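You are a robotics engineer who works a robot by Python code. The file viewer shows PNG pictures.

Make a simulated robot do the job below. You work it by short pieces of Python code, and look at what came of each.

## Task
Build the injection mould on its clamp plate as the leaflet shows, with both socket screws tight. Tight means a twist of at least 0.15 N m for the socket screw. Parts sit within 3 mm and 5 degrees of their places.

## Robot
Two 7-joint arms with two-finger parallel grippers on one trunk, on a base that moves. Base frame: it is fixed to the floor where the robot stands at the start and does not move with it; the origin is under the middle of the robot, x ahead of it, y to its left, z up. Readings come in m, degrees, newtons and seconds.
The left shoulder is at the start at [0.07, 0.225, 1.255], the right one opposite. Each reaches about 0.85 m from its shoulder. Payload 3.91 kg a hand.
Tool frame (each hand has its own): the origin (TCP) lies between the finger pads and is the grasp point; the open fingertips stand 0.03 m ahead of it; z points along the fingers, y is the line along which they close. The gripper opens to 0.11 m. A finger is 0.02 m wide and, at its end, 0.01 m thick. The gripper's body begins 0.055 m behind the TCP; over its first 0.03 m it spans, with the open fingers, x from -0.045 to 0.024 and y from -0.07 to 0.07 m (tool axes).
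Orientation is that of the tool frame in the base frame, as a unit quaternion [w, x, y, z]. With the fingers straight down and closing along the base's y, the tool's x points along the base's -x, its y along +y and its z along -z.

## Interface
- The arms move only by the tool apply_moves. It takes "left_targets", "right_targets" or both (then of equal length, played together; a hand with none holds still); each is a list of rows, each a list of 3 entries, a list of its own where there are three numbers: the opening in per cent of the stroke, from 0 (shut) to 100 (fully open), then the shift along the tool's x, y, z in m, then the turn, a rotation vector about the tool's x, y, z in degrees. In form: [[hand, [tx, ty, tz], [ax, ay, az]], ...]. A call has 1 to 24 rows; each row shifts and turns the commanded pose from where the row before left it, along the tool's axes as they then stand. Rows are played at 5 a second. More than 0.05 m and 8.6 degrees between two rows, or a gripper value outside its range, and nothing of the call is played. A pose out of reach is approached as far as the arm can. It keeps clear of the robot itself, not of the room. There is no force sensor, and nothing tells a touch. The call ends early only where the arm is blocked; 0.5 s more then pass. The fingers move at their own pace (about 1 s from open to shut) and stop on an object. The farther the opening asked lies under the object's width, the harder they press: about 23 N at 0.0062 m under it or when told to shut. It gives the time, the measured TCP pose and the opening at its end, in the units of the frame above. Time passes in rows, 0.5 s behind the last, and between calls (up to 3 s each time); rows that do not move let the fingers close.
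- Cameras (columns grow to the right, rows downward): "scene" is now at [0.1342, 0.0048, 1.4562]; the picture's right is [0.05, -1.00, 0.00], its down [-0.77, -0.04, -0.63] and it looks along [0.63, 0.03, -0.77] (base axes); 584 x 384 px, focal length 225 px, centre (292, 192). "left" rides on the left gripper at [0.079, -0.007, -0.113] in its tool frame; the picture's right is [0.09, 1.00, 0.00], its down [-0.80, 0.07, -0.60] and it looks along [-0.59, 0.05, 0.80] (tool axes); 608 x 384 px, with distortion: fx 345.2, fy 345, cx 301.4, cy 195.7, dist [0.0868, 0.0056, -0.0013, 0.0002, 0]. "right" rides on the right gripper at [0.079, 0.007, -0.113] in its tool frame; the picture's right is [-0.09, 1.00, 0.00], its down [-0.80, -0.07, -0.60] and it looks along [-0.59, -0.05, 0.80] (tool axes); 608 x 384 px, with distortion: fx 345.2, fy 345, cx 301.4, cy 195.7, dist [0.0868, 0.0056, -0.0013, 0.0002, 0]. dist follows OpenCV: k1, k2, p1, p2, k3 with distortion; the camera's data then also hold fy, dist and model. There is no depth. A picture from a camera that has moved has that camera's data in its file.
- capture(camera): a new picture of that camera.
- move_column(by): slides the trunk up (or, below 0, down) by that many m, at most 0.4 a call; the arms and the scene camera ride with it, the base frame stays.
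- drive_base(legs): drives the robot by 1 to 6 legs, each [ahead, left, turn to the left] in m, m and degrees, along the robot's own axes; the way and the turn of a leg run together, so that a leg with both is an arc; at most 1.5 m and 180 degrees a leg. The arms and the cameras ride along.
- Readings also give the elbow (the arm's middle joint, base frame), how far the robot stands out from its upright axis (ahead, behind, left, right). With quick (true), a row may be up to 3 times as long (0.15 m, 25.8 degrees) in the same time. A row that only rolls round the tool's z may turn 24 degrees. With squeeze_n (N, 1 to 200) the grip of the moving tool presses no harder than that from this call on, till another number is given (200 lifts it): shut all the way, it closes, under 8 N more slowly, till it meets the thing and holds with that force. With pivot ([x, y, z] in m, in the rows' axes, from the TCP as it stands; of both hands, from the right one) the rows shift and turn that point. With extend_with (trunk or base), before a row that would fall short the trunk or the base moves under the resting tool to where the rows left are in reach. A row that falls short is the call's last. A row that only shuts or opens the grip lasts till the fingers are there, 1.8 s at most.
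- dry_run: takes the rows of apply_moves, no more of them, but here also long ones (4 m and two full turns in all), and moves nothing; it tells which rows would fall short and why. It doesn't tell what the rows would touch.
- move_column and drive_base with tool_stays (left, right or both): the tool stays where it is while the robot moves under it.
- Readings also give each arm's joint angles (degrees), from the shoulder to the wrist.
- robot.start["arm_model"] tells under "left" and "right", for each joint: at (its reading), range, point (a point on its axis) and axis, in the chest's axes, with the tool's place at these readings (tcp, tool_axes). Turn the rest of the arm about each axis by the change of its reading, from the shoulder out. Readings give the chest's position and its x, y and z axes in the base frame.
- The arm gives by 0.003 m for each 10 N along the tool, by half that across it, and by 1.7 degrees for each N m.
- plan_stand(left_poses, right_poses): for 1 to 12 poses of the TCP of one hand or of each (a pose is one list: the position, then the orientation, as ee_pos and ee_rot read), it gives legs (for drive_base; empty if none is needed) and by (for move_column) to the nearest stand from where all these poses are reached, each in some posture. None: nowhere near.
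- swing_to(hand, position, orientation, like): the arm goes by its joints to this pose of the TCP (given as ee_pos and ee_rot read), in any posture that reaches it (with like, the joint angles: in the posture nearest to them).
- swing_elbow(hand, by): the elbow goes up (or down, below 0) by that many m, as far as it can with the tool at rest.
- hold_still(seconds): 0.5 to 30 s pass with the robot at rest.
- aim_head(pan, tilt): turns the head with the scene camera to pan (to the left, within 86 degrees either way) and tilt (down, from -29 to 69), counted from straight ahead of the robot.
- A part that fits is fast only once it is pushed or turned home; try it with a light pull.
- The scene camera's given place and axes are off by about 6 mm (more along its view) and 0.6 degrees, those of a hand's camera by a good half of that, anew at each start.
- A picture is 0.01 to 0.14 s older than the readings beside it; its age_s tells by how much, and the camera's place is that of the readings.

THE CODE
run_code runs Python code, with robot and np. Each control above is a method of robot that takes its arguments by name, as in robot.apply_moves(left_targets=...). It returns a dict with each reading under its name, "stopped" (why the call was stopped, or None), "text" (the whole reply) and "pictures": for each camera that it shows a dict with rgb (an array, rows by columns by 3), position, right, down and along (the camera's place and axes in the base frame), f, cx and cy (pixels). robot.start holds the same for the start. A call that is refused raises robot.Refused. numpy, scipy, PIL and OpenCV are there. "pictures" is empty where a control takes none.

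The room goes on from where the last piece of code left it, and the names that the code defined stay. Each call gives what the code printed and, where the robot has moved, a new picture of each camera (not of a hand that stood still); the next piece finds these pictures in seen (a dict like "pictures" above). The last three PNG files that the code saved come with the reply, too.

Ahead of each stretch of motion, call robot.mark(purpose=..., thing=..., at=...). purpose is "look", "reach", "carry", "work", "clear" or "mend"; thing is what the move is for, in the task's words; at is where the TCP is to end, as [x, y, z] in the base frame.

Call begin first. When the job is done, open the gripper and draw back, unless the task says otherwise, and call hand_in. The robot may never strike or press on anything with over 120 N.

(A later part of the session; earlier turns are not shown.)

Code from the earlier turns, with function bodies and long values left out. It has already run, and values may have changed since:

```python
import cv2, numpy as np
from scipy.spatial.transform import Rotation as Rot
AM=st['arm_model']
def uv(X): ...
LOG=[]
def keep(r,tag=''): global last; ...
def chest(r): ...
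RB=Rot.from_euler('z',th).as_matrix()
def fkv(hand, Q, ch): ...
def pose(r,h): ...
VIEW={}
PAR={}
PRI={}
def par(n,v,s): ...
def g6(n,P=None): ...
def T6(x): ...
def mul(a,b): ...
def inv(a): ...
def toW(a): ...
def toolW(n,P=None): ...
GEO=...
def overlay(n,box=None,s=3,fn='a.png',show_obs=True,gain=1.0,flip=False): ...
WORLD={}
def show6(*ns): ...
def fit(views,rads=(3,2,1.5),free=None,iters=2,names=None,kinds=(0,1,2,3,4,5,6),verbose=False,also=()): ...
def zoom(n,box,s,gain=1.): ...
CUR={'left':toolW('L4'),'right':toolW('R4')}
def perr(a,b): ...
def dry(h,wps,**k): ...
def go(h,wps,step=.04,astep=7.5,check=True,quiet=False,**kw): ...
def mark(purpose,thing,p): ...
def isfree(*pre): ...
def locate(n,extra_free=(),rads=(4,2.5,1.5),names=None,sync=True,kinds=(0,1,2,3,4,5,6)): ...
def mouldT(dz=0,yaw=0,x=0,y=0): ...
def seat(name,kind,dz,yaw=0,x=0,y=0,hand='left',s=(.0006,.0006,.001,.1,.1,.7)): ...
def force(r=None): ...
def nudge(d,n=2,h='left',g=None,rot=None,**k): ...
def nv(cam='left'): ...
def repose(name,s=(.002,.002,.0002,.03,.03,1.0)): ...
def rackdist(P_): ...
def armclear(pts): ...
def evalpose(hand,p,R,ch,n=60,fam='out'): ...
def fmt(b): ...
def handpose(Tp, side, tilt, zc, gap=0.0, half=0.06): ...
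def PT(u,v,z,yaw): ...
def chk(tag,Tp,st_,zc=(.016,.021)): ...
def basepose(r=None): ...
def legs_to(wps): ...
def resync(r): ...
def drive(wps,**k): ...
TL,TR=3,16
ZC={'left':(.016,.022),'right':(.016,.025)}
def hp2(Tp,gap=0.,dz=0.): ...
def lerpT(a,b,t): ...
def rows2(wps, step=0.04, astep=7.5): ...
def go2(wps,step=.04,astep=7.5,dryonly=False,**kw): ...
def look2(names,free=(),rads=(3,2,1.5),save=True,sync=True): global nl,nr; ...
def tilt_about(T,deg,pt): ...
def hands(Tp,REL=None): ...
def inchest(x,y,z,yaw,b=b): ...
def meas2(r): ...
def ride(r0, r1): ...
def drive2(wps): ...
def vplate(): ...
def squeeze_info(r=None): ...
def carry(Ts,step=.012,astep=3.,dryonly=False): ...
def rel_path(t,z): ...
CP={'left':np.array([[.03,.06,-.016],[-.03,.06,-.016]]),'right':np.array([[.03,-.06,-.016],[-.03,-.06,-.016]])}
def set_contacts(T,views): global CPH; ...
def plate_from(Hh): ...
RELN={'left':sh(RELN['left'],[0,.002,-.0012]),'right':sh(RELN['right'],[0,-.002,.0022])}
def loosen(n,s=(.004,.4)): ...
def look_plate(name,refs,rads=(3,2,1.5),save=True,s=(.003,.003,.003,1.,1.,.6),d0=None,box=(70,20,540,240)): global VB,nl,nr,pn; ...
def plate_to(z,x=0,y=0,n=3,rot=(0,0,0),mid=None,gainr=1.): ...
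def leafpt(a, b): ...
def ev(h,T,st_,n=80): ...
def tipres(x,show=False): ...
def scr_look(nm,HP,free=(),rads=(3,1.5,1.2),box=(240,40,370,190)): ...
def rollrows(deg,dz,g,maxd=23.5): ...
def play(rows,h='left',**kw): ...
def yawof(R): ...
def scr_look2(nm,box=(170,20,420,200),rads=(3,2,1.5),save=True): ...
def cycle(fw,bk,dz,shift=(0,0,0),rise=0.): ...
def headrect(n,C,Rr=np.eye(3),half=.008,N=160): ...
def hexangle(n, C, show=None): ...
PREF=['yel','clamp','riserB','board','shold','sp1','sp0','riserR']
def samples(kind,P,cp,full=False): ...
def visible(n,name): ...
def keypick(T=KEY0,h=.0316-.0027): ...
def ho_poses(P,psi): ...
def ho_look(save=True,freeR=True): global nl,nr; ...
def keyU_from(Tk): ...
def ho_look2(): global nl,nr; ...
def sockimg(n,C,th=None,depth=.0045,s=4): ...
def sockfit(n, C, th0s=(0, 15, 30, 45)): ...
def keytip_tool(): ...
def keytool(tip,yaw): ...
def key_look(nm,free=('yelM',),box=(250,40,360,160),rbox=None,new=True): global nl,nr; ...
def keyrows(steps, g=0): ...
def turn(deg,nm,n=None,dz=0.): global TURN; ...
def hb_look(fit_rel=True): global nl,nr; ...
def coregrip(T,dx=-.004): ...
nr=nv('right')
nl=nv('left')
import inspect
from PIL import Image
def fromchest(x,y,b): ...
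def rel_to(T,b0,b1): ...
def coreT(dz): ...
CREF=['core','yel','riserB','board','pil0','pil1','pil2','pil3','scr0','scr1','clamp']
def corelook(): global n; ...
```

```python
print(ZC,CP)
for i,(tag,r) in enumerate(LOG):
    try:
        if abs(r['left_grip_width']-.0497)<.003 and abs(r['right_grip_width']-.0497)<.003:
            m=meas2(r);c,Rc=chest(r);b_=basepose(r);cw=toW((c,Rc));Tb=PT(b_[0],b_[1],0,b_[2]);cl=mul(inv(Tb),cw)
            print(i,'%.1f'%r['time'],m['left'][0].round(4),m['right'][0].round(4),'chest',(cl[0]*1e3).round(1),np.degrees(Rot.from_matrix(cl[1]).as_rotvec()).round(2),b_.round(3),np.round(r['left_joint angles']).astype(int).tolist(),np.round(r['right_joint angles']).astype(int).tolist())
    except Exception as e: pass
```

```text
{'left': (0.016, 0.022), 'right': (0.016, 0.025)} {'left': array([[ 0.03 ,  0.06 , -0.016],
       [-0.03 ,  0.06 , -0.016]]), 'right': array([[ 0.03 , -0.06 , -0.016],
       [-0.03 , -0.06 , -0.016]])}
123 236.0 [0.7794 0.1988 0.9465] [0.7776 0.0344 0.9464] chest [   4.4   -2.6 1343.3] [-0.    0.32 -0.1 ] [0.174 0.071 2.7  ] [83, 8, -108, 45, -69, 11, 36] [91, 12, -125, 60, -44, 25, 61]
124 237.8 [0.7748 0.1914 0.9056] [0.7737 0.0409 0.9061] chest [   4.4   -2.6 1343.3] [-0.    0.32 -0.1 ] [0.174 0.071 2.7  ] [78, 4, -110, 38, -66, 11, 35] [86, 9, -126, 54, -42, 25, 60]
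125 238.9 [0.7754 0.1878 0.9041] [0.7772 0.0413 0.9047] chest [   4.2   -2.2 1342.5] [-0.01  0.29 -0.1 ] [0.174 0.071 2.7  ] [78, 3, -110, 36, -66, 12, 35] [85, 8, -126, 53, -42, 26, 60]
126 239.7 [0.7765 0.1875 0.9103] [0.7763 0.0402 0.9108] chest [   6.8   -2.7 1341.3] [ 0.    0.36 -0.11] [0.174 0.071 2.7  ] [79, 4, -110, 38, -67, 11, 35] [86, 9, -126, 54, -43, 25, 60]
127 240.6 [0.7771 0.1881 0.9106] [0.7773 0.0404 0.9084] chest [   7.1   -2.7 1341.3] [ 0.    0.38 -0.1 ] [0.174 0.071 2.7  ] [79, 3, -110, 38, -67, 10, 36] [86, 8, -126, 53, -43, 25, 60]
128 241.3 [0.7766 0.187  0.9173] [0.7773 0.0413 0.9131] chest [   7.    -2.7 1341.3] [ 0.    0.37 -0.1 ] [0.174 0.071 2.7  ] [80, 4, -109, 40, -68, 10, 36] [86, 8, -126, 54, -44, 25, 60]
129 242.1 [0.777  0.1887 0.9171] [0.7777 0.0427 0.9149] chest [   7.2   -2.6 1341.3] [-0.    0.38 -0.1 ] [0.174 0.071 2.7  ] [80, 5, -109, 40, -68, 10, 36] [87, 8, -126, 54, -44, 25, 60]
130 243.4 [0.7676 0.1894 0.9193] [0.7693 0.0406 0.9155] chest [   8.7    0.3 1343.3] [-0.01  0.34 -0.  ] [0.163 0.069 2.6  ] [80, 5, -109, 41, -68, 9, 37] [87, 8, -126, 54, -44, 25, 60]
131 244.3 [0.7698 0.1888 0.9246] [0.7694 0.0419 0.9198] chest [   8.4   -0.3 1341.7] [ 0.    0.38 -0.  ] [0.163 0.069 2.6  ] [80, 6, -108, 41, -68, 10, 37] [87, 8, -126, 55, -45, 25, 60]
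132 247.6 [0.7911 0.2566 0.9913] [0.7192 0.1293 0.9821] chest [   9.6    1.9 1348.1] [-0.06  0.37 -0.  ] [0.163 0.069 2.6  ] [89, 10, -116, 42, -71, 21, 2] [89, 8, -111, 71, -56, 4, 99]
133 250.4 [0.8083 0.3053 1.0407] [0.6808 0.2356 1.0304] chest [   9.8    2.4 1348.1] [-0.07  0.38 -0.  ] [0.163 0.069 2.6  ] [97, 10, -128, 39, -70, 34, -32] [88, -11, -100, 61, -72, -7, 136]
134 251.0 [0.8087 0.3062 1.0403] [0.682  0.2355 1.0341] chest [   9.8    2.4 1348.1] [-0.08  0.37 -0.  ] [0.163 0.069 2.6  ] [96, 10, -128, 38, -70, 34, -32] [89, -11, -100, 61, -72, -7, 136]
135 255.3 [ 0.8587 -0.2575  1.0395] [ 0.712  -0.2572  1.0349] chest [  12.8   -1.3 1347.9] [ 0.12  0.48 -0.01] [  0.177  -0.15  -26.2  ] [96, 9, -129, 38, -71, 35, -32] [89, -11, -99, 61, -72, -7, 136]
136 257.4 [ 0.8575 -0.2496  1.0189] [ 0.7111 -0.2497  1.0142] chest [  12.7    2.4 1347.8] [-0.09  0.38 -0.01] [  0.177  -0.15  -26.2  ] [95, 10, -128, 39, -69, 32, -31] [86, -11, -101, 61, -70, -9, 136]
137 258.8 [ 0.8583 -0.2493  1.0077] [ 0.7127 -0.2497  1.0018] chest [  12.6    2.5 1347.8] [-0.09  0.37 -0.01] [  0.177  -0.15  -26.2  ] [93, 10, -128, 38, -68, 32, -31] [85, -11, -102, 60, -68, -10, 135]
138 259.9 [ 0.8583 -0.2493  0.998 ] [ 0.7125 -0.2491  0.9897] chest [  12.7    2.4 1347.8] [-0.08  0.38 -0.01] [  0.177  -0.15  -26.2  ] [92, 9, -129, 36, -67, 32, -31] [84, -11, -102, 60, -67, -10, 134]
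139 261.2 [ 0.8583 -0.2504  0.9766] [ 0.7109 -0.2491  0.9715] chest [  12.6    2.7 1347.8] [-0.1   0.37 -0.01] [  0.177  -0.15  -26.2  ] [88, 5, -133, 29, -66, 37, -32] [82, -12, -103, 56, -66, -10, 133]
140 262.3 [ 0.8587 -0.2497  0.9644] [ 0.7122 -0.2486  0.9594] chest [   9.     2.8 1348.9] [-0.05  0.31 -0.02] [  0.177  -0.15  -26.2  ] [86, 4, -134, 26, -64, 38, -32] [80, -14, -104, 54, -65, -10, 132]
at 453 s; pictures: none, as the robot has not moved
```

```python
np.set_printoptions(linewidth=200)
def flange(r,h):
    T,A,pts,ax=fkv(h,np.array([r[h+'_joint angles']]),chest(r));P_=pose(r,h)
    return (A[0].T@(P_[0]-T[0])*1e3).round(2),np.degrees(Rot.from_matrix(A[0].T@P_[1]).as_rotvec()).round(2)
for i in list(range(123,143))+list(range(len(LOG)-9,len(LOG))):
    r=LOG[i][1];c,Rc=chest(r);b_=basepose(r);cl=mul(inv(PT(b_[0],b_[1],0,b_[2])),toW((c,Rc)))
    print(i,'%.1f'%r['time'],*flange(r,'left'),*flange(r,'right'),(cl[0]*1e3).round(1),np.round(r['left_joint angles'],1))
```

```text
123 236.0 [1.11 3.63 3.13] [ 0.17 -0.03 -0.02] [ 0.6  -3.41  3.39] [-0.06 -0.02 -0.02] [   4.4   -2.6 1343.3] [  83.2    8.2 -108.4   44.7  -69.4   10.9   36.5]
124 237.8 [1.92 2.76 1.97] [ 0.15 -0.06 -0.03] [ 0.81 -1.89  4.45] [-0.16  0.02  0.12] [   4.4   -2.6 1343.3] [  78.4    4.3 -110.    38.1  -65.9   10.9   35. ]
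125 238.9 [-0.41  1.55  3.13] [ 0.29 -0.08  0.01] [ 0.16 -3.55  2.77] [-0.29 -0.04  0.06] [   4.2   -2.2 1342.5] [  78.3    3.2 -110.4   36.4  -66.1   11.5   34.7]
126 239.7 [1.04 1.12 1.29] [ 0.15 -0.11 -0.13] [-0.76 -0.68  0.89] [-0.26  0.07 -0.08] [   6.8   -2.7 1341.3] [  79.     3.8 -109.8   37.9  -66.8   10.9   35.2]
127 240.6 [1.19 1.49 1.72] [ 0.18 -0.22 -0.01] [ 1.01 -1.12  1.65] [-0.32  0.09  0.09] [   7.1   -2.7 1341.3] [  79.1    3.4 -109.9   37.7  -67.3   10.3   35.7]
128 241.3 [0.05 2.5  1.93] [ 0.08 -0.03  0.  ] [ 0.28 -2.58  1.3 ] [-0.18 -0.05  0.03] [   7.    -2.7 1341.3] [  79.9    4.3 -109.3   39.7  -68.1    9.6   36.5]
129 242.1 [1.87 1.91 2.15] [ 0.09 -0.13 -0.1 ] [-1.76 -1.56  1.45] [-0.26 -0.07 -0.03] [   7.2   -2.6 1341.3] [  79.8    5.  -108.7   40.2  -67.6    9.7   36.3]
130 243.4 [1.44 2.37 2.88] [ 0.03 -0.16 -0.11] [ 2.17 -2.48  2.14] [-0.23 -0.05  0.06] [   8.7    0.3 1343.3] [  79.9    5.3 -108.6   40.9  -67.7    9.4   36.6]
131 244.3 [1.19 4.3  1.67] [ 0.06 -0.19  0.12] [-0.07 -2.59  1.56] [-0.09  0.02  0.01] [   8.4   -0.3 1341.7] [  80.5    5.5 -108.3   41.3  -68.4    9.5   36.7]
132 247.6 [0.92 0.94 1.85] [ 0.2  -0.21  0.06] [-0.06 -2.25  2.96] [-0.05  0.03 -0.04] [   9.6    1.9 1348.1] [  89.3   10.  -116.1   41.5  -70.8   21.     2.1]
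133 250.4 [1.5  1.45 3.68] [ 0.05 -0.06  0.1 ] [-0.63 -1.07  3.71] [-0.02  0.11  0.05] [   9.8    2.4 1348.1] [  96.8   10.  -128.2   39.2  -70.5   33.8  -31.7]
134 251.0 [2.28 0.79 1.84] [-0.02 -0.19 -0.05] [-2.08 -1.24  2.58] [-0.13  0.13 -0.23] [   9.8    2.4 1348.1] [  96.4    9.6 -128.5   38.4  -70.5   34.3  -31.9]
135 255.3 [3.41 0.73 2.18] [ 0.06 -0.09  0.02] [-2.35 -2.05  1.56] [0.09 0.03 0.  ] [  12.8   -1.3 1347.9] [  96.3    9.2 -128.8   37.8  -70.6   34.8  -32.1]
136 257.4 [ 2.03 -1.73  3.55] [ 0.1  -0.08  0.09] [-0.75  1.84  2.18] [ 0.12  0.17 -0.06] [  12.7    2.4 1347.8] [  94.6   10.4 -127.7   39.3  -68.7   31.9  -30.9]
137 258.8 [ 1.64 -1.71  2.57] [ 0.11 -0.28 -0.  ] [-1.2   0.88  2.41] [-0.1   0.22 -0.02] [  12.6    2.5 1347.8] [  93.     9.7 -128.2   37.6  -67.6   32.   -31. ]
138 259.9 [ 1.67 -1.45  2.9 ] [ 0.08 -0.1   0.09] [-1.16  1.9   2.08] [0.02 0.16 0.12] [  12.7    2.4 1347.8] [  91.7    8.7 -129.    35.8  -67.1   32.5  -31.1]
139 261.2 [ 1.49 -1.2   2.78] [ 0.09 -0.19 -0.04] [0.07 1.52 1.28] [-0.16  0.19 -0.11] [  12.6    2.7 1347.8] [  87.9    5.  -132.9   28.6  -65.5   37.4  -32.5]
140 262.3 [3.32 1.33 3.38] [ 0.08 -0.21 -0.06] [-2.27 -0.48  2.65] [-0.09  0.13 -0.06] [   9.     2.8 1348.9] [  85.9    4.2 -134.    26.2  -63.9   38.3  -32. ]
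141 266.1 [1.69 1.95 2.05] [ 0.01 -0.1   0.02] [-2.22 -2.22  0.93] [-0.04  0.14  0.08] [   8.6    2.8 1346.9] [ 102.7   27.5 -122.5   66.5  -69.1   20.7  -13.8]
142 268.6 [1.22 3.21 0.84] [0.12 0.   0.09] [-2.16 -0.38  1.58] [0.02 0.1  0.01] [   8.2    1.2 1345.7] [  92.9   48.5 -111.6  117.7  -72.    -7.8   94. ]
217 439.5 [0.42 3.56 2.19] [ 0.06  0.07 -0.02] [-0.19 -3.38  1.21] [-0.11  0.12  0.04] [   6.7   -2.3 1348.9] [  86.6   28.6 -116.8   56.4  -64.    12.6   55.4]
218 442.2 [0.66 2.4  3.  ] [ 0.1   0.01 -0.01] [-2.18 -0.83  0.87] [-0.12 -0.13  0.12] [   7.4   -2.7 1346. ] [  87.4   28.7 -117.6   57.   -63.9   13.1   55.9]
219 443.3 [0.72 1.17 1.69] [0.09 0.08 0.03] [-2.7  -0.85  1.16] [ 0.    0.17 -0.04] [   7.7   -2.9 1346.3] [  83.    25.9 -118.    51.5  -60.9   13.4   54.7]
220 444.5 [2.18 1.82 1.01] [ 0.2  -0.02 -0.02] [-2.59 -0.55  1.5 ] [-0.02  0.24 -0.03] [   7.2   -3.3 1346.4] [  82.9   25.9 -117.9   51.5  -60.8   13.4   54.6]
221 446.7 [-0.75  4.25  2.6 ] [ 0.23 -0.01  0.06] [-1.55 -3.41  1.66] [ 0.08  0.21 -0.02] [   7.4   -2.  1345.2] [ 100.1   24.  -114.5   69.5  -73.4   15.4   71.7]
222 449.7 [0.37 1.31 2.74] [ 0.2   0.17 -0.04] [-0.61 -1.07  3.54] [-0.11  0.27  0.07] [  13.3    3.6 1346.2] [ 100.1   23.8 -114.6   69.4  -73.6   15.3   71.7]
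223 450.9 [0.32 2.94 2.71] [ 0.15 -0.01 -0.15] [-1.78 -0.92  2.73] [-0.23  0.18  0.08] [  12.8    4.6 1345.6] [  96.9   21.9 -115.    66.3  -71.    14.1   71.2]
224 452.1 [0.19 1.46 3.9 ] [0.2  0.07 0.  ] [-1.83 -0.88  2.83] [-0.24  0.17  0.08] [  12.7    4.8 1345.6] [  94.9   21.4 -115.4   64.8  -69.5   13.4   70.8]
225 453.2 [-0.48  3.17  2.98] [ 0.11 -0.07 -0.07] [-3.23 -1.58  2.25] [-0.14  0.12  0.08] [  10.5    4.6 1346. ] [  93.1   20.7 -115.7   63.3  -68.4   12.9   70.3]
at 453 s; pictures: none, as the robot has not moved
```

```python
for k,c in VIEW.items():
    if c['cam']=='scene':
        print(k,uv(np.array(c['position']))[0].round(2),(RB.T@np.array(c['along'])).round(2))
print(last['stands out'],last['head pan, tilt'])
print(sorted(set(tuple(np.round(r['head pan, tilt'])) for t,r in LOG if 'head pan, tilt' in r)))
bs=np.array([basepose(r) for t,r in LOG if 'robot x, y, heading' in r]);print(bs.min(0),bs.max(0))
for i in (128,129,131,133,134,136,138,139):
    m=meas2(LOG[i][1]);d=m['left'][0]-m['right'][0];d[2]=0;L_=np.linalg.norm(d);d/=L_
    print(i,round(L_*1e3,1),np.degrees(np.arcsin(-m['left'][1][:,2]@d)).round(2),np.degrees(np.arcsin(m['right'][1][:,2]@d)).round(2))
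m=AM['left'];print(np.array(m['point']).round(3),np.array(m['axis']).round(2),m['tcp'])
print(GEO['hold'](PAR)[0],g6(WORLD['hold'][1]))
```

```text
S0 [0.13 0.02 1.46] [ 0.63  0.09 -0.77]
S1 [ 0.32 -0.18  1.46] [ 0.63  0.03 -0.78]
S3 [ 0.32 -0.18  1.59] [ 0.63  0.03 -0.78]
S4 [ 0.3  -0.2   1.59] [ 0.56 -0.29 -0.78]
S114 [ 0.3  -0.2   1.59] [ 0.56 -0.29 -0.78]
S115 [0.31 0.08 1.55] [ 0.63  0.06 -0.78]
S156 [ 0.3  -0.21  1.55] [ 0.58 -0.25 -0.78]
S236 [0.31 0.15 1.55] [ 0.63 -0.03 -0.78]
[0.659, 0.265, 0.396, 0.317] [2.6, 50.6]
[(np.float64(3.0), np.float64(51.0))]
[  0.1631  -0.1806 -29.9   ] [ 0.1807  0.1649 11.7   ]
128 145.7 1.54 14.72
129 146.0 2.59 14.24
131 146.9 2.51 14.15
133 145.3 1.57 13.52
134 145.1 1.94 13.65
136 146.4 1.37 14.28
138 145.8 1.39 14.84
139 147.4 2.66 13.68
[[0.066 0.154 0.   ]
 [0.066 0.224 0.   ]
 [0.068 0.304 0.042]
 [0.09  0.489 0.141]
 [0.365 0.412 0.123]
 [0.378 0.444 0.056]
 [0.378 0.444 0.001]] [[ 0.   -1.   -0.  ]
 [ 1.    0.   -0.03]
 [-0.01 -0.89 -0.47]
 [ 0.07  0.46 -0.88]
 [-0.33 -0.82 -0.46]
 [-0.93  0.38 -0.  ]
 [-0.   -0.    1.  ]] [0.3787, 0.4438, -0.1337]
('box', np.float64(0.16676296063996465), np.float64(0.0319756102898926), np.float64(0.017419644136237446)) [ 0.6189  0.3271  0.8887 -0.0035 -0.0009 89.4632]
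at 453 s; pictures: none, as the robot has not moved
```

```python
TL,TR=6,18
ZC={'left':(.024,.030),'right':(.0395,.0255)}
CAV=T6(g6('cav0')); CAVf=mul(CAV,T6([0,0,0,0,0,180])); print(CAVf[0],np.degrees(np.arctan2(CAVf[1][1,0],CAVf[1][0,0])))
PL=(0.178,-0.148,-26.)
for z in(.1013,.155):
    Tp=mouldT(z,180);H=hp2(Tp,gap=0);H2=hp2(Tp,gap=.01)
    print('mould',z)
    for h in H: print('  ',h,H[h][0].round(3),ev(h,H[h],PL+(1.347,)),'|',ev(h,H2[h],PL+(1.347,)))
for x,y in((.587,.169),(.55,.169),(.52,.16),(.49,.15)):
    hd=-26.5;c_,s_=np.cos(np.radians(hd)),np.sin(np.radians(hd));st=(CAVf[0][0]-c_*x+s_*y,CAVf[0][1]-s_*x-c_*y,hd)
    print('stand',np.round(st,3))
    for dz in(0,.11):
        H=hp2(CAVf,gap=.005,dz=dz)
        for h in H: print('  ',dz,h,H[h][0].round(3),ev(h,H[h],st+(1.347,)))
```

```text
[0.5114 0.2635 0.9244] -90.86806225333002
mould 0.1013
   left [ 0.86  -0.251  0.999] none | none
   right [ 0.711 -0.25   0.976] m14 c0.10 q[69, -8, -83, 56, -70, -32, 119] elb[ 0.41 -0.44  1.25] | m15 c0.10 q[76, -7, -94, 61, -67, -23, 128] elb[ 0.42 -0.45  1.27]
mould 0.155
   left [ 0.86  -0.251  1.052] none | none
   right [ 0.711 -0.25   1.029] m14 c0.10 q[87, -9, -100, 64, -68, -11, 136] elb[ 0.43 -0.45  1.33] | m15 c0.10 q[87, -7, -100, 67, -68, -12, 138] elb[ 0.43 -0.46  1.33]
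stand [ -0.089   0.374 -26.5  ]
   0 left [0.589 0.262 0.929] none
   0 right [0.43  0.265 0.906] m16 c0.69 q[54, -7, -73, 54, -59, -46, 100] elb[0.11 0.08 1.18]
   0.11 left [0.589 0.262 1.039] none
   0.11 right [0.43  0.265 1.016] m16 c0.66 q[86, -7, -101, 67, -67, -13, 137] elb[0.16 0.06 1.32]
stand [ -0.056   0.358 -26.5  ]
   0 left [0.589 0.262 0.929] m16 c0.67 q[79, 2, -130, 19, -67, 37, -38] elb[0.36 0.39 1.28]
   0 right [0.43  0.265 0.906] m18 c0.67 q[52, -4, -75, 63, -63, -49, 108] elb[0.13 0.06 1.17]
   0.11 left [0.589 0.262 1.039] m9 c0.68 q[96, 12, -125, 42, -74, 34, -33] elb[0.39 0.44 1.37]
   0.11 right [0.43  0.265 1.016] m15 c0.63 q[86, -5, -101, 76, -69, -16, 144] elb[0.19 0.04 1.32]
stand [ -0.025   0.352 -26.5  ]
   0 left [0.589 0.262 0.929] m20 c0.69 q[86, 14, -124, 46, -63, 25, -27] elb[0.42 0.44 1.31]
   0 right [0.43  0.265 0.906] m21 c0.67 q[38, -2, -61, 72, -62, -65, 97] elb[0.12 0.06 1.12]
   0.11 left [0.589 0.262 1.039] m14 c0.69 q[104, 18, -132, 62, -63, 35, -18] elb[0.42 0.46 1.4 ]
   0.11 right [0.43  0.265 1.016] m14 c0.60 q[87, -3, -101, 84, -70, -18, 150] elb[0.22 0.02 1.33]
stand [  0.006   0.348 -26.5  ]
   0 left [0.589 0.262 0.929] m20 c0.69 q[90, 19, -127, 61, -59, 22, -18] elb[0.46 0.46 1.33]
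   0 right [0.43  0.265 0.906] m21 c0.58 q[70, -1, -104, 80, -62, -32, 141] elb[0.23 0.01 1.24]
   0.11 left [0.589 0.262 1.039] m18 c0.69 q[105, 23, -128, 72, -64, 29, -14] elb[0.46 0.49 1.41]
   0.11 right [0.43  0.265 1.016] m13 c0.72 q[26, -5, -65, 95, 56, -102, -14] elb[0.11 0.1  1.08]
at 453 s; pictures: none, as the robot has not moved
```

```python
for i in (135,139,222): print(uv(np.array(LOG[i][1]['chest position']))[0].round(4),basepose(LOG[i][1]))
for TL in(4,5,6):
  for st in((0.187,-0.152,-26.,1.347),(0.187,-0.165,-28.,1.347),(0.187,-0.175,-30.,1.347),(0.187,-0.152,-26.,1.32)):
    for z in(.1013,.15):
        Tp=mouldT(z,180);H=hp2(Tp,gap=0)
        print(TL,st,z,'L',ev('left',H['left'],st,40),'R',ev('right',H['right'],st,40) if TL==4 else '')
```

```text
[ 0.1876 -0.1565  1.3479] [  0.1766  -0.1497 -26.2   ]
[ 0.1891 -0.1529  1.3478] [  0.1766  -0.1497 -26.2   ]
[ 0.1843 -0.1481  1.3462] [  0.1708  -0.1455 -26.2   ]
4 (0.187, -0.152, -26.0, 1.347) 0.1013 L m8 c0.16 q[85, -1, -138, 16, -70, 47, -38] elb[ 0.61 -0.13  1.31] R m14 c0.10 q[76, -8, -94, 60, -67, -23, 128] elb[ 0.43 -0.45  1.27]
4 (0.187, -0.152, -26.0, 1.347) 0.15 L m7 c0.16 q[97, 5, -140, 34, -67, 47, -30] elb[ 0.62 -0.1   1.37] R m12 c0.09 q[82, -7, -93, 64, -72, -19, 133] elb[ 0.44 -0.46  1.3 ]
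4 (0.187, -0.165, -28.0, 1.347) 0.1013 L m10 c0.16 q[88, 11, -123, 29, -74, 31, -40] elb[ 0.63 -0.1   1.33] R m10 c0.09 q[67, -12, -81, 54, -70, -35, 118] elb[ 0.42 -0.45  1.24]
4 (0.187, -0.165, -28.0, 1.347) 0.15 L m1 c0.17 q[91, 13, -113, 29, -83, 23, -45] elb[ 0.64 -0.09  1.35] R m10 c0.10 q[81, -13, -93, 60, -72, -19, 132] elb[ 0.43 -0.45  1.3 ]
4 (0.187, -0.175, -30.0, 1.347) 0.1013 L m6 c0.17 q[87, 19, -110, 35, -78, 19, -43] elb[ 0.65 -0.09  1.33] R m5 c0.10 q[68, -17, -83, 50, -69, -34, 117] elb[ 0.41 -0.44  1.24]
4 (0.187, -0.175, -30.0, 1.347) 0.15 L m12 c0.17 q[99, 21, -127, 47, -72, 32, -33] elb[ 0.65 -0.08  1.38] R m6 c0.10 q[74, -17, -82, 54, -75, -30, 124] elb[ 0.42 -0.45  1.28]
4 (0.187, -0.152, -26.0, 1.32) 0.1013 L m8 c0.15 q[88, 0, -135, 17, -75, 45, -42] elb[ 0.61 -0.12  1.3 ] R m14 c0.09 q[79, -8, -93, 63, -70, -21, 131] elb[ 0.43 -0.46  1.26]
4 (0.187, -0.152, -26.0, 1.32) 0.15 L m2 c0.17 q[103, 6, -144, 41, -62, 51, -25] elb[ 0.62 -0.09  1.37] R m13 c0.11 q[98, -10, -110, 70, -62, 0, 146] elb[ 0.44 -0.45  1.35]
5 (0.187, -0.152, -26.0, 1.347) 0.1013 L m3 c0.16 q[89, 1, -144, 24, -63, 51, -30] elb[ 0.61 -0.12  1.32] R 
5 (0.187, -0.152, -26.0, 1.347) 0.15 L m7 c0.15 q[91, 0, -140, 19, -76, 51, -41] elb[ 0.61 -0.12  1.34] R 
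5 (0.187, -0.165, -28.0, 1.347) 0.1013 L m11 c0.16 q[88, 9, -128, 27, -73, 36, -40] elb[ 0.63 -0.11  1.33] R 
5 (0.187, -0.165, -28.0, 1.347) 0.15 L m1 c0.16 q[91, 10, -118, 25, -83, 29, -47] elb[ 0.63 -0.11  1.35] R 
5 (0.187, -0.175, -30.0, 1.347) 0.1013 L m5 c0.17 q[87, 17, -112, 32, -79, 21, -45] elb[ 0.64 -0.1   1.32] R 
5 (0.187, -0.175, -30.0, 1.347) 0.15 L m10 c0.17 q[98, 19, -127, 44, -74, 34, -35] elb[ 0.65 -0.08  1.38] R 
5 (0.187, -0.152, -26.0, 1.32) 0.1013 L m6 c0.15 q[89, -1, -141, 18, -72, 51, -39] elb[ 0.61 -0.12  1.3 ] R 
5 (0.187, -0.152, -26.0, 1.32) 0.15 L m5 c0.15 q[94, 0, -140, 20, -78, 51, -43] elb[ 0.61 -0.12  1.33] R 
6 (0.187, -0.152, -26.0, 1.347) 0.1013 L none R 
6 (0.187, -0.152, -26.0, 1.347) 0.15 L m1 c0.15 q[91, -1, -145, 20, -72, 56, -38] elb[ 0.61 -0.13  1.34] R 
6 (0.187, -0.165, -28.0, 1.347) 0.1013 L m12 c0.16 q[89, 8, -135, 27, -69, 43, -37] elb[ 0.63 -0.12  1.33] R 
6 (0.187, -0.165, -28.0, 1.347) 0.15 L m1 c0.16 q[91, 7, -125, 20, -83, 37, -48] elb[ 0.62 -0.12  1.34] R 
6 (0.187, -0.175, -30.0, 1.347) 0.1013 L m4 c0.17 q[86, 15, -115, 27, -79, 25, -47] elb[ 0.64 -0.11  1.32] R 
6 (0.187, -0.175, -30.0, 1.347) 0.15 L m9 c0.16 q[97, 18, -127, 41, -75, 35, -37] elb[ 0.65 -0.09  1.37] R 
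6 (0.187, -0.152, -26.0, 1.32) 0.1013 L m1 c0.16 q[92, 2, -146, 27, -64, 55, -29] elb[ 0.61 -0.11  1.32] R 
6 (0.187, -0.152, -26.0, 1.32) 0.15 L m2 c0.15 q[95, 0, -145, 23, -74, 57, -39] elb[ 0.61 -0.12  1.33] R
at 453 s; pictures: none, as the robot has not moved
```

```python
TL,TR=5.5,18
PLc=(0.187,-0.168,-28.5,1.347)
for z in(.1013,.15):
    Tp=mouldT(z,180);H=hp2(Tp,gap=0);print(z,'L',ev('left',H['left'],PLc,80),'R',ev('right',H['right'],PLc,80))
for x,y in((.55,.205),(.53,.20)):
    hd=-29.;c_,s_=np.cos(np.radians(hd)),np.sin(np.radians(hd));st=(CAVf[0][0]-c_*x+s_*y,CAVf[0][1]-s_*x-c_*y,hd)
    print('chest',np.round(st,3))
    for dz in(0,.115):
        H=hp2(CAVf,gap=.008,dz=dz)
        for h in H: print('  ',dz,h,H[h][0].round(3),ev(h,H[h],st+(1.347,)))
PICKc=st
cb=uv(np.array(last['chest position']))[0];bnow=(cb[0],cb[1],basepose()[2])
PRE={h:rel_to(T,PICKc,bnow) for h,T in hp2(CAVf,gap=.008,dz=.12).items()}
for h in PRE: print(h,PRE[h][0].round(3),yawof(PRE[h][1]))
```

```text
0.1013 L m13 c0.16 q[90, 11, -130, 31, -71, 38, -37] elb[ 0.63 -0.11  1.33] R m9 c0.10 q[68, -14, -82, 53, -70, -35, 118] elb[ 0.41 -0.45  1.24]
0.15 L m8 c0.16 q[96, 13, -129, 36, -75, 38, -38] elb[ 0.64 -0.1   1.37] R m9 c0.10 q[81, -14, -93, 59, -72, -19, 132] elb[ 0.43 -0.45  1.3 ]
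chest [ -0.069   0.351 -29.   ]
   0 left [0.592 0.262 0.929] m16 c0.67 q[79, 6, -128, 19, -68, 36, -40] elb[0.36 0.39 1.28]
   0 right [0.427 0.265 0.906] m13 c0.68 q[51, -10, -73, 56, -60, -51, 101] elb[0.12 0.07 1.17]
   0.115 left [0.592 0.262 1.044] m9 c0.68 q[97, 17, -125, 43, -75, 33, -35] elb[0.39 0.43 1.37]
   0.115 right [0.427 0.265 1.021] m12 c0.65 q[86, -11, -99, 70, -69, -15, 141] elb[0.17 0.05 1.32]
chest [ -0.049   0.346 -29.   ]
   0 left [0.592 0.262 0.929] m19 c0.68 q[84, 16, -123, 41, -65, 26, -32] elb[0.4  0.43 1.31]
   0 right [0.427 0.265 0.906] m15 c0.67 q[52, -7, -77, 62, -62, -49, 109] elb[0.13 0.05 1.17]
   0.115 left [0.592 0.262 1.044] m9 c0.69 q[98, 22, -122, 54, -74, 28, -30] elb[0.41 0.46 1.38]
   0.115 right [0.427 0.265 1.021] m13 c0.62 q[88, -9, -102, 76, -69, -14, 146] elb[0.19 0.03 1.33]
left [ 0.826 -0.198  1.049] -178.068170474191
right [ 0.661 -0.203  1.026] 1.932302860902608
at 453 s; pictures: none, as the robot has not moved
```

```python
hd=-29.;c_,s_=np.cos(np.radians(hd)),np.sin(np.radians(hd));x,y=.535,.20
PICKc=(CAVf[0][0]-c_*x+s_*y,CAVf[0][1]-s_*x-c_*y,hd)
PRE={h:rel_to(T,PICKc,bnow) for h,T in hp2(CAVf,gap=.008,dz=.12).items()}
p,R=CUR['left']
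w1=[(p+[0,0,.0035],R,{'g':66,'n':1}),(p+[0,0,.004],R,{'n':2}),(p+[0,0,.06],R,{'n':2})]
dry('left',w1)
mark('clear','core insert',p+[0,0,.06])
r=go('left',w1)
seat('core','core',.086,-.2,.0004,.0002)
n=nv('left'); loosen(n,(.002,.25)); locate(n,('coreM',),names=CREF,rads=(4,2.5,1.5),sync=False); overlay(n,s=2,fn='/tmp/a.png')
go2([dict(PRE,g=45)],dryonly=True)
```

```text
5 rows: every row is in reach
t 454.7 stopped None
 left [ 0.7873 -0.2585  1.0473] grip 0.0725 q [99, 22, -115, 67, -73, 16, 71] elb [ 0.63 -0.01  1.38] read-exp [ 0.43 -2.63  1.05] [ 0.13  0.37 -0.27] chest [ 0.182 -0.146  1.346]
n 477 med 0.328 step 0.068
vL250 [-0.96  0.7   0.35 -0.06 -0.19  0.07] +- [0.16 0.29 0.2  0.11 0.06 0.06]
coreM [ 1.1   0.22 87.34 -0.01  0.09 -0.59] +- [0.22 0.11 0.28 0.1  0.09 0.09]
 vision-expected [-0.23 -1.72  0.55] [ 0.07  0.19 -0.22]
12 every row is in reach
at 455 s; pictures: scene, left, a.png
```

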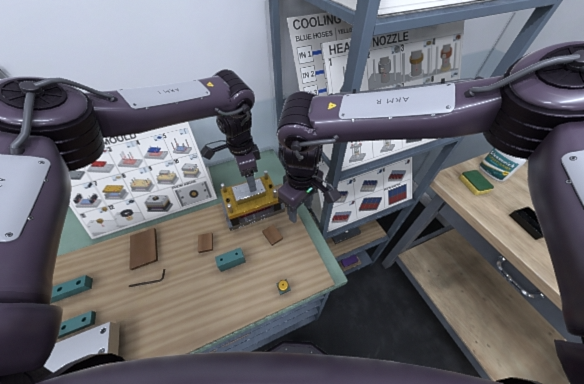

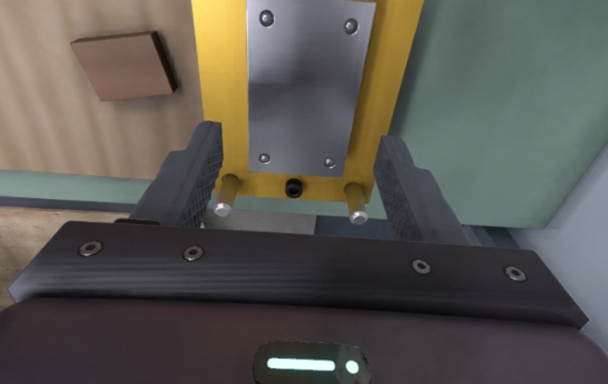

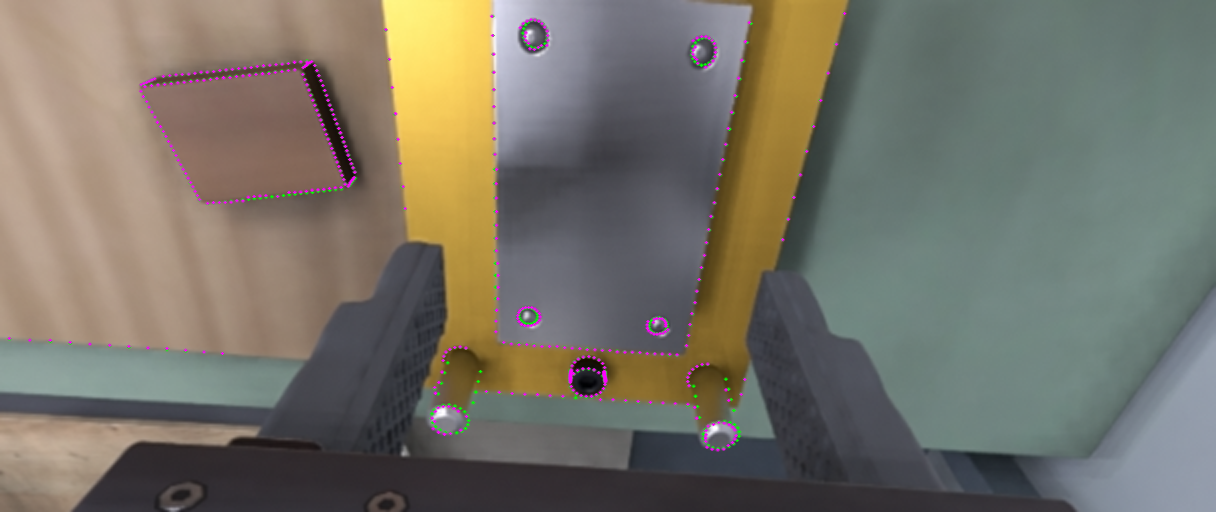

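```python
CUR['left']=toolW(n)
HC=hp2(CAVf)
mark('reach','cavity plate',HC['left'][0])
r=go2([dict(PRE,g=45)])
look2(PREF+['core','scr0','scr1'],rads=(4,2.5,1.5),sync=False)
mark('look','cavity plate',CUR['left'][0])
r=keep(robot.aim_head(pan=86,tilt=58))
r=robot.capture(camera='scene'); c=r['pictures']['scene']; 
im=Image.fromarray(c['rgb']).resize((1168,768),Image.LANCZOS)
from PIL import ImageDraw
d=ImageDraw.Draw(im)
def sproj(c,P):
    q=RB@np.array(P)-np.array(c['position']);z=q@np.array(c['along']);return (2*(c['cx']+c['f']*(q@np.array(c['right']))/z),2*(c['cy']+c['f']*(q@np.array(c['down']))/z))
for rad in(.3,.45):
    d.line([sproj(c,(PICKc[0]+rad*np.cos(a),PICKc[1]+rad*np.sin(a),0)) for a in np.linspace(0,6.2832,50)],fill=(0,255,0))
im.save('/tmp/s.png')
```

```text
t 458.1 stopped None
 left [ 0.8319 -0.197   1.0469] grip 0.0494 q [104, 21, -132, 58, -67, 35, -24] elb [ 0.63 -0.01  1.4 ] read-exp [ 0.99  2.75 -2.44] [ 0.04 -0.11 -0.17]
 right [ 0.6678 -0.2031  1.0273] grip 0.0499 q [95, -11, -108, 77, -64, -7, 151] elb [ 0.43 -0.43  1.36] read-exp [2.1  2.23 1.1 ] [ 0.14 -0.07  0.16] chest [ 0.182 -0.145  1.344]
n 1265 med 0.284 step 0.08
vL251 [ 0.47 -0.01  1.01 -0.18  0.04  0.11] +- [0.1  0.09 0.09 0.03 0.05 0.03]
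   left vision-expected [ 1.95  2.21 -1.41] [-0.13 -0.06  0.  ]
vR252 [-0.78  0.16 -0.43 -0.04 -0.04  0.06] +- [0.15 0.15 0.11 0.04 0.06 0.04]
   right vision-expected [1.34 2.07 1.08] [ 0.1  -0.07  0.27]
at 460 s; pictures: scene, right, left, a.png, s.png
```

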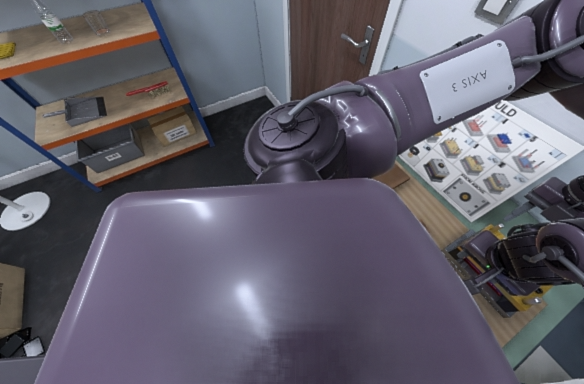

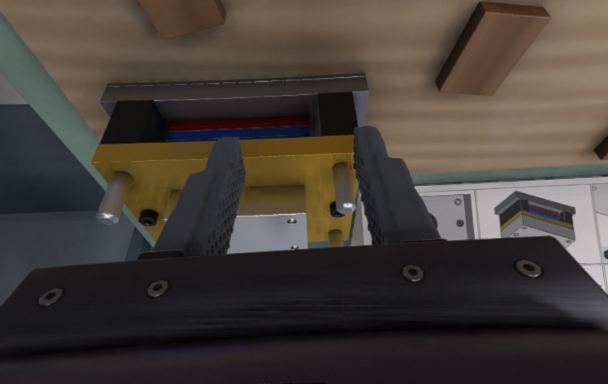

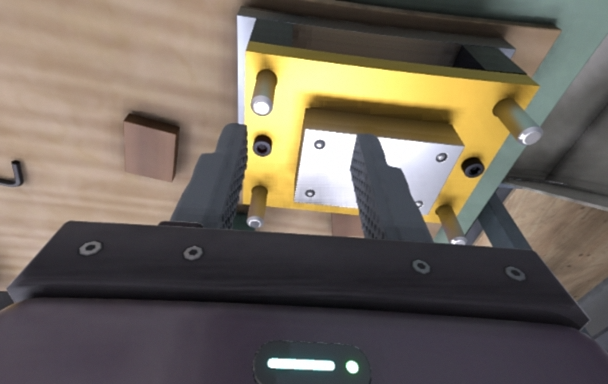

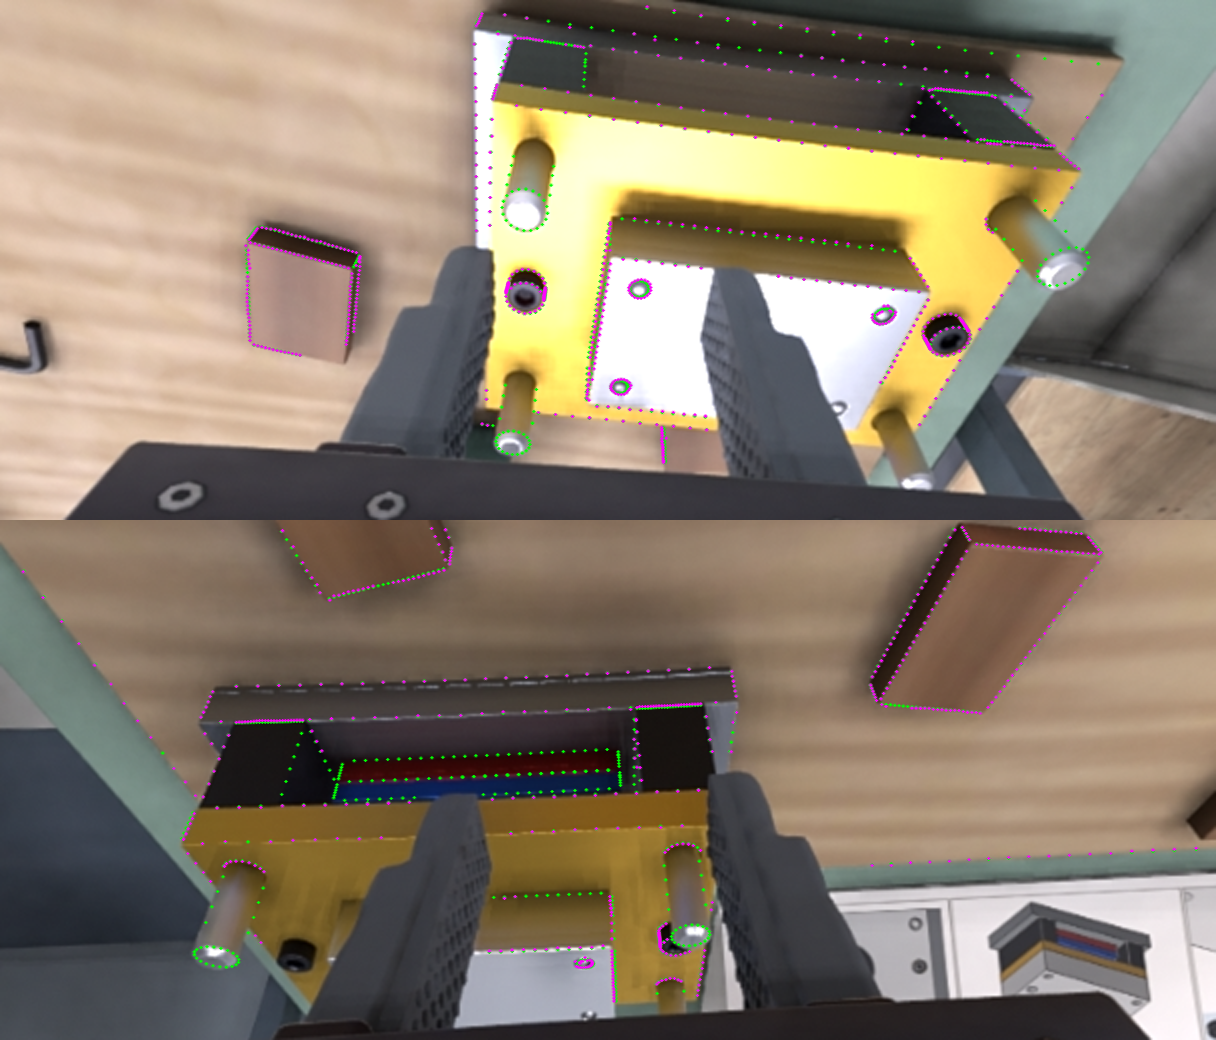

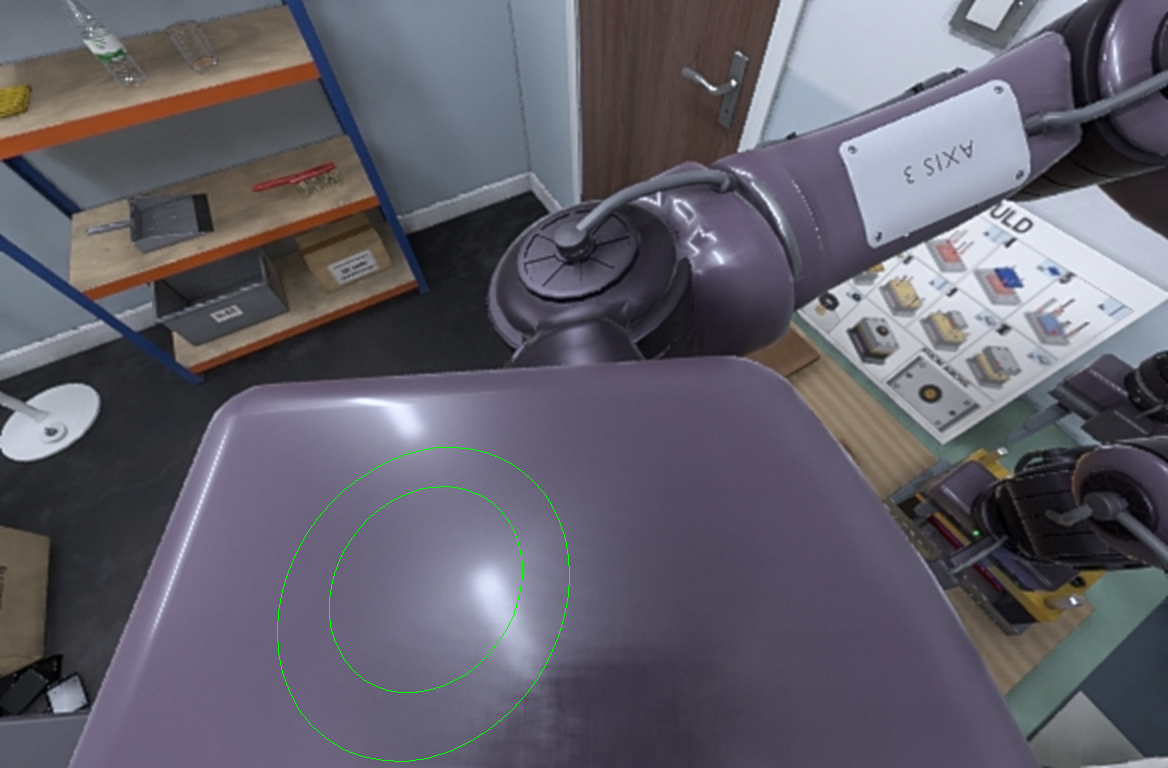

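```python
fit([nl,nr,'L250'],(2,1.5),isfree('v'+nl,'v'+nr,'vL250','coreM'),names=PREF+['core','scr0','scr1']);show6('coreM')
mark('reach','cavity plate',HC['left'][0])
r=keep(robot.aim_head(pan=8,tilt=52))
b0=basepose();off=uv(np.array(last['chest position']))[0][:2]-b0[:2];print(off)
PICK=(PICKc[0]-off[0],PICKc[1]-off[1],-29.)
r=drive([PICK])
for h in('left','right'): print(h,perr(CUR[h],hp2(CAVf,gap=.008,dz=.12)[h]))
```

```text
n 1749 med 0.251 step 0.148
coreM [ 0.43  0.36 86.96 -0.09  0.01 -0.65] +- [0.06 0.06 0.08 0.09 0.07 0.06]
[0.0116 0.0007]
t 465.7 stopped None
 left [0.5983 0.2606 1.0473] grip 0.0494 q [104, 21, -132, 58, -67, 35, -24] elb [0.4  0.45 1.4 ] read-exp [0. 0. 0.] [0. 0. 0.]
 right [0.4336 0.2625 1.0269] grip 0.0499 q [95, -11, -108, 77, -64, -7, 151] elb [0.19 0.04 1.36] read-exp [0. 0. 0.] [0. 0. 0.] chest [-0.049  0.341  1.344]
base [ -0.0587   0.3462 -28.9   ]
left (array([ 6.54, -1.72, -2.04]), array([-0.07, -0.22,  0.34]))
right (array([ 7.1 , -2.34,  0.7 ]), array([ 0.05, -0.21,  0.62]))
at 466 s; pictures: scene, right, left
```

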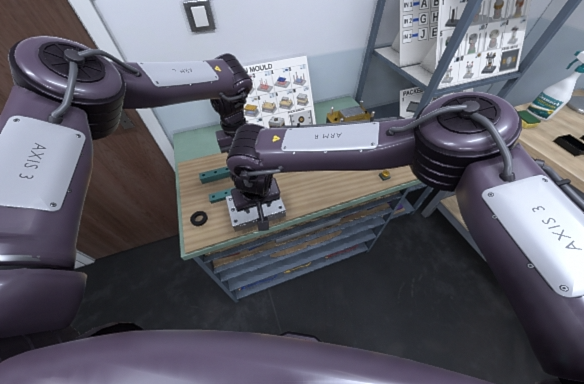

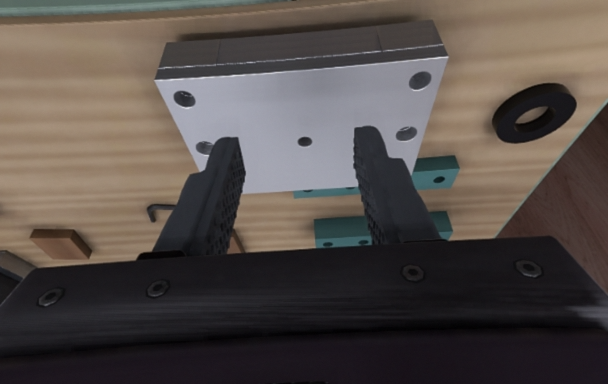

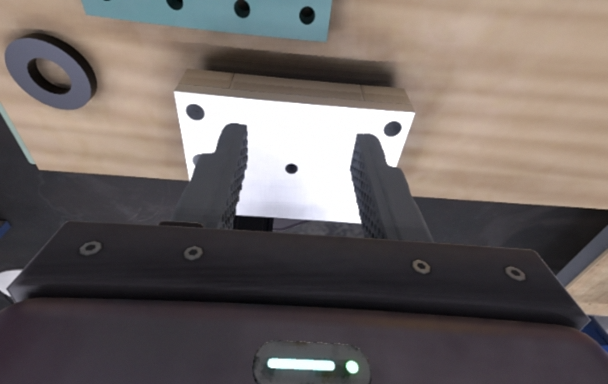

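```python
print({k:round(v,4) for k,v in PAR.items() if k.startswith('cav') or k.startswith('ring')})
pn=repose('cav',s=(.002,.002,.0006,.05,.05,1.0))
nl=nv('left');nr=nv('right')
for k in(nl,nr): loosen(k,(.004,.3))
CR=['cav','hold','Hold','board','riserR']
fit([nl,nr],(8,5,3),isfree('v'+nl,'v'+nr),names=CR)
fit([nl,nr],(2.5,1.5),isfree('v'+nl,'v'+nr,pn),names=CR);show6('v'+nl,'v'+nr,pn)
for k in(nl,nr): print(perr(toolW(k),VIEW[k]['exp']))
Image.fromarray(np.vstack([overlay(k,(100,0,520,240),3,fn=None,gain=1.2) for k in(nl,nr)])).save('/tmp/a.png')
```

```text
{'cav0.0': np.float64(0.5114), 'cav0.1': np.float64(0.2635), 'cav0.2': np.float64(0.9244), 'cav0.3': np.float64(-0.0011), 'cav0.4': np.float64(0.0008), 'cav0.5': np.float64(89.1319)}
n 673 med 0.251 step 0.007
n 668 med 0.222 step 0.008
vL253 [ 1.23  0.98  0.59 -0.08  0.05  0.01] +- [0.29 0.43 0.27 0.15 0.11 0.08]
vR254 [-0.15  1.99 -0.14 -0.1   0.04 -0.03] +- [0.23 0.2  0.31 0.03 0.08 0.04]
cav_252 [511.42 263.79 924.79  -0.02  -0.02  89.09] +- [0.11 0.13 0.21 0.04 0.05 0.06]
(array([0.23, 0.87, 0.73]), array([-0.07,  0.06,  0.  ]))
(array([-0.64,  1.17,  0.32]), array([-0.08,  0.12, -0.01]))
at 466 s; pictures: a.png
```

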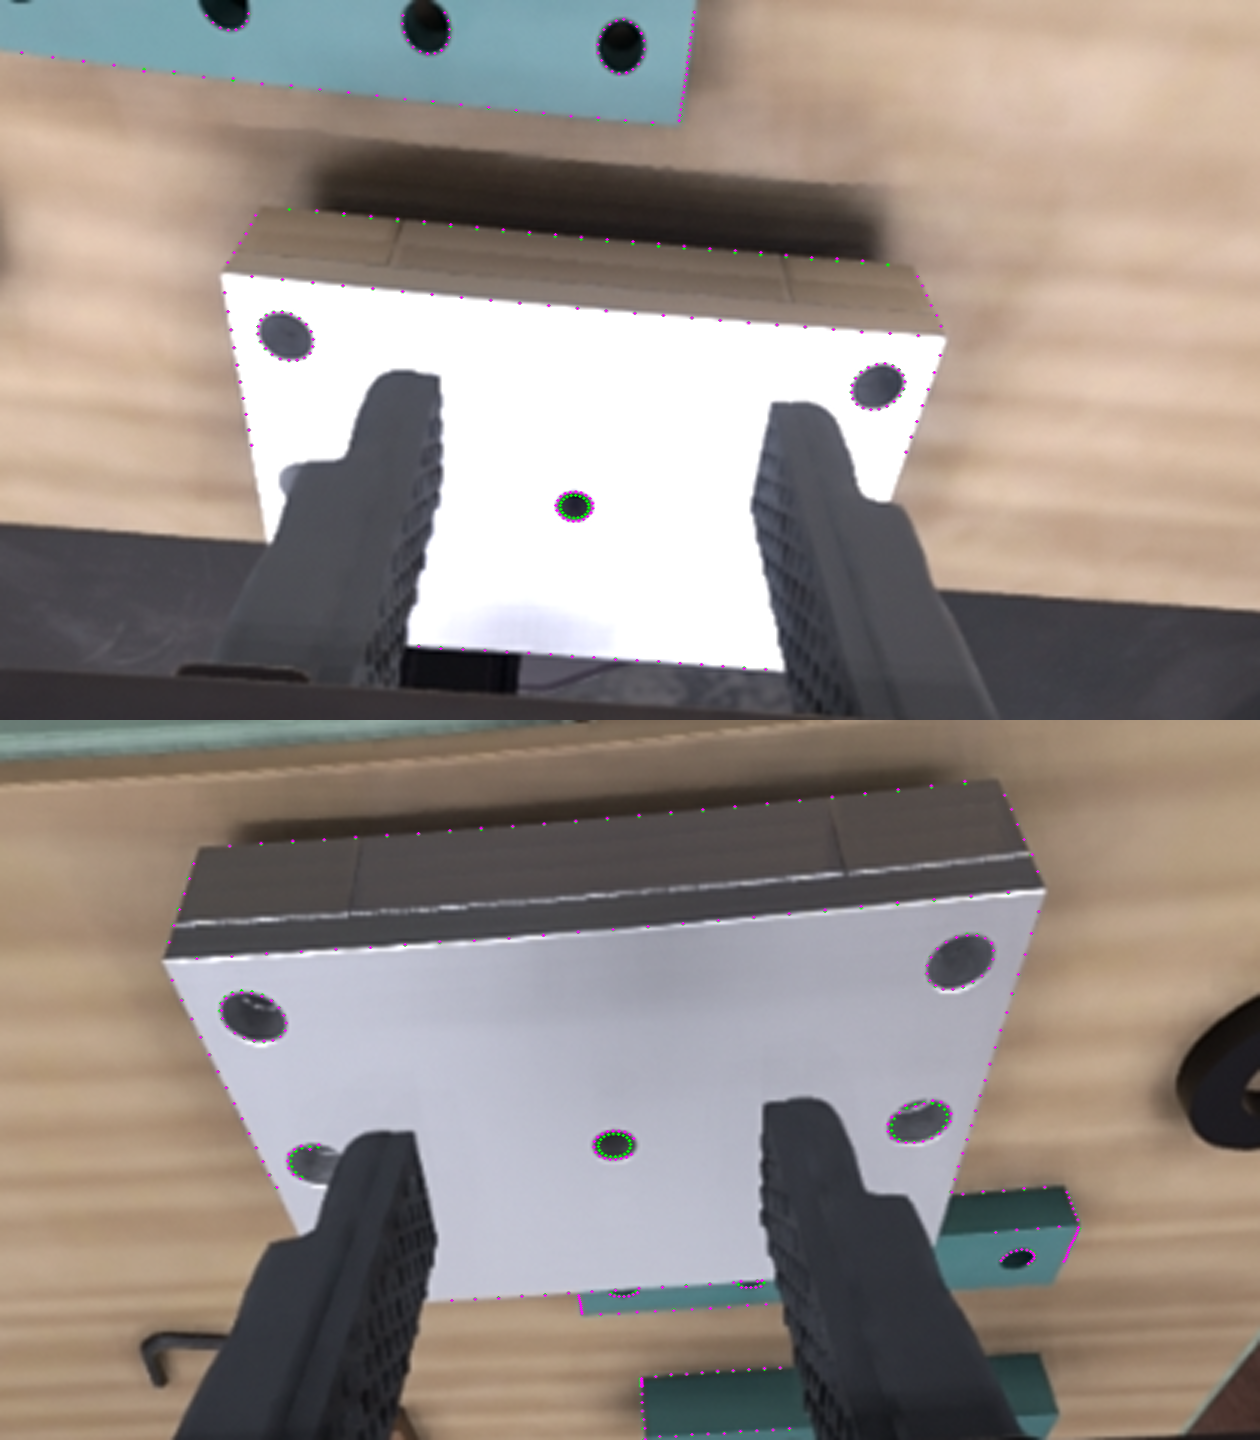

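```python
print({k:(round(PAR[k],4),PRI.get(k)) for k in('kL','kW','kT','kP','kS','kB')}); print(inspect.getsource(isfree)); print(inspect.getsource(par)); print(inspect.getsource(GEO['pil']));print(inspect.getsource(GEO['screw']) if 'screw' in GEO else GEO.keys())
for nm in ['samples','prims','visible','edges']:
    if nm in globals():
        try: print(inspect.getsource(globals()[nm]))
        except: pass
Image.fromarray(np.hstack([zoom(nl,(0,20,120,130),5,1.5),zoom(nr,(475,60,595,170),5,2.)])).save('/tmp/b.png')
```

```text
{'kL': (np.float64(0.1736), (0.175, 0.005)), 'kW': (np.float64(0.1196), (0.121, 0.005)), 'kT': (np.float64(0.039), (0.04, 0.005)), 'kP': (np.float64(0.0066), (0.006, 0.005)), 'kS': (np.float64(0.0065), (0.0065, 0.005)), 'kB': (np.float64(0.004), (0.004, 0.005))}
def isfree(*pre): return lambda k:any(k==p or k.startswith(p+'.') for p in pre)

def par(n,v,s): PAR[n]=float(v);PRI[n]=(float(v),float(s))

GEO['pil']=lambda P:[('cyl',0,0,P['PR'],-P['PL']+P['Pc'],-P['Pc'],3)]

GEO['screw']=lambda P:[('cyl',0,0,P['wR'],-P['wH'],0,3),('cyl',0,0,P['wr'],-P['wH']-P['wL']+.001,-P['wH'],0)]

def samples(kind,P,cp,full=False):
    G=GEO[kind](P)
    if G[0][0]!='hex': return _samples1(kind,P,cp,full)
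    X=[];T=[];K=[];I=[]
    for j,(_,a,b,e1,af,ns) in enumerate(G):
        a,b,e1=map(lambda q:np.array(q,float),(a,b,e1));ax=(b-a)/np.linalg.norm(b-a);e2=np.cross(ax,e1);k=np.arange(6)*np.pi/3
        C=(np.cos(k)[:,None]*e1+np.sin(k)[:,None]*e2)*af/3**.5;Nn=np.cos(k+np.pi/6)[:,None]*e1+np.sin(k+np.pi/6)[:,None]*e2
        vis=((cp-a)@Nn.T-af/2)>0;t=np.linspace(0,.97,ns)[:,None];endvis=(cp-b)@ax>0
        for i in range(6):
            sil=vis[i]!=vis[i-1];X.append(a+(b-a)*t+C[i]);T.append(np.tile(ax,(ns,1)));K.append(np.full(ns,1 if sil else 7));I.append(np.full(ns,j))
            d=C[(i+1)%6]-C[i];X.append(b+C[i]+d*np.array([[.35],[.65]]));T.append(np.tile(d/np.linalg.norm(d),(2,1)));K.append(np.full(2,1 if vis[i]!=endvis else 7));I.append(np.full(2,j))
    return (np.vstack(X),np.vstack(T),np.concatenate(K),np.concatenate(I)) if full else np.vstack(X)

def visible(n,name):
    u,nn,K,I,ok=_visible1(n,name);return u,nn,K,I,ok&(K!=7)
at 466 s; pictures: b.png
```

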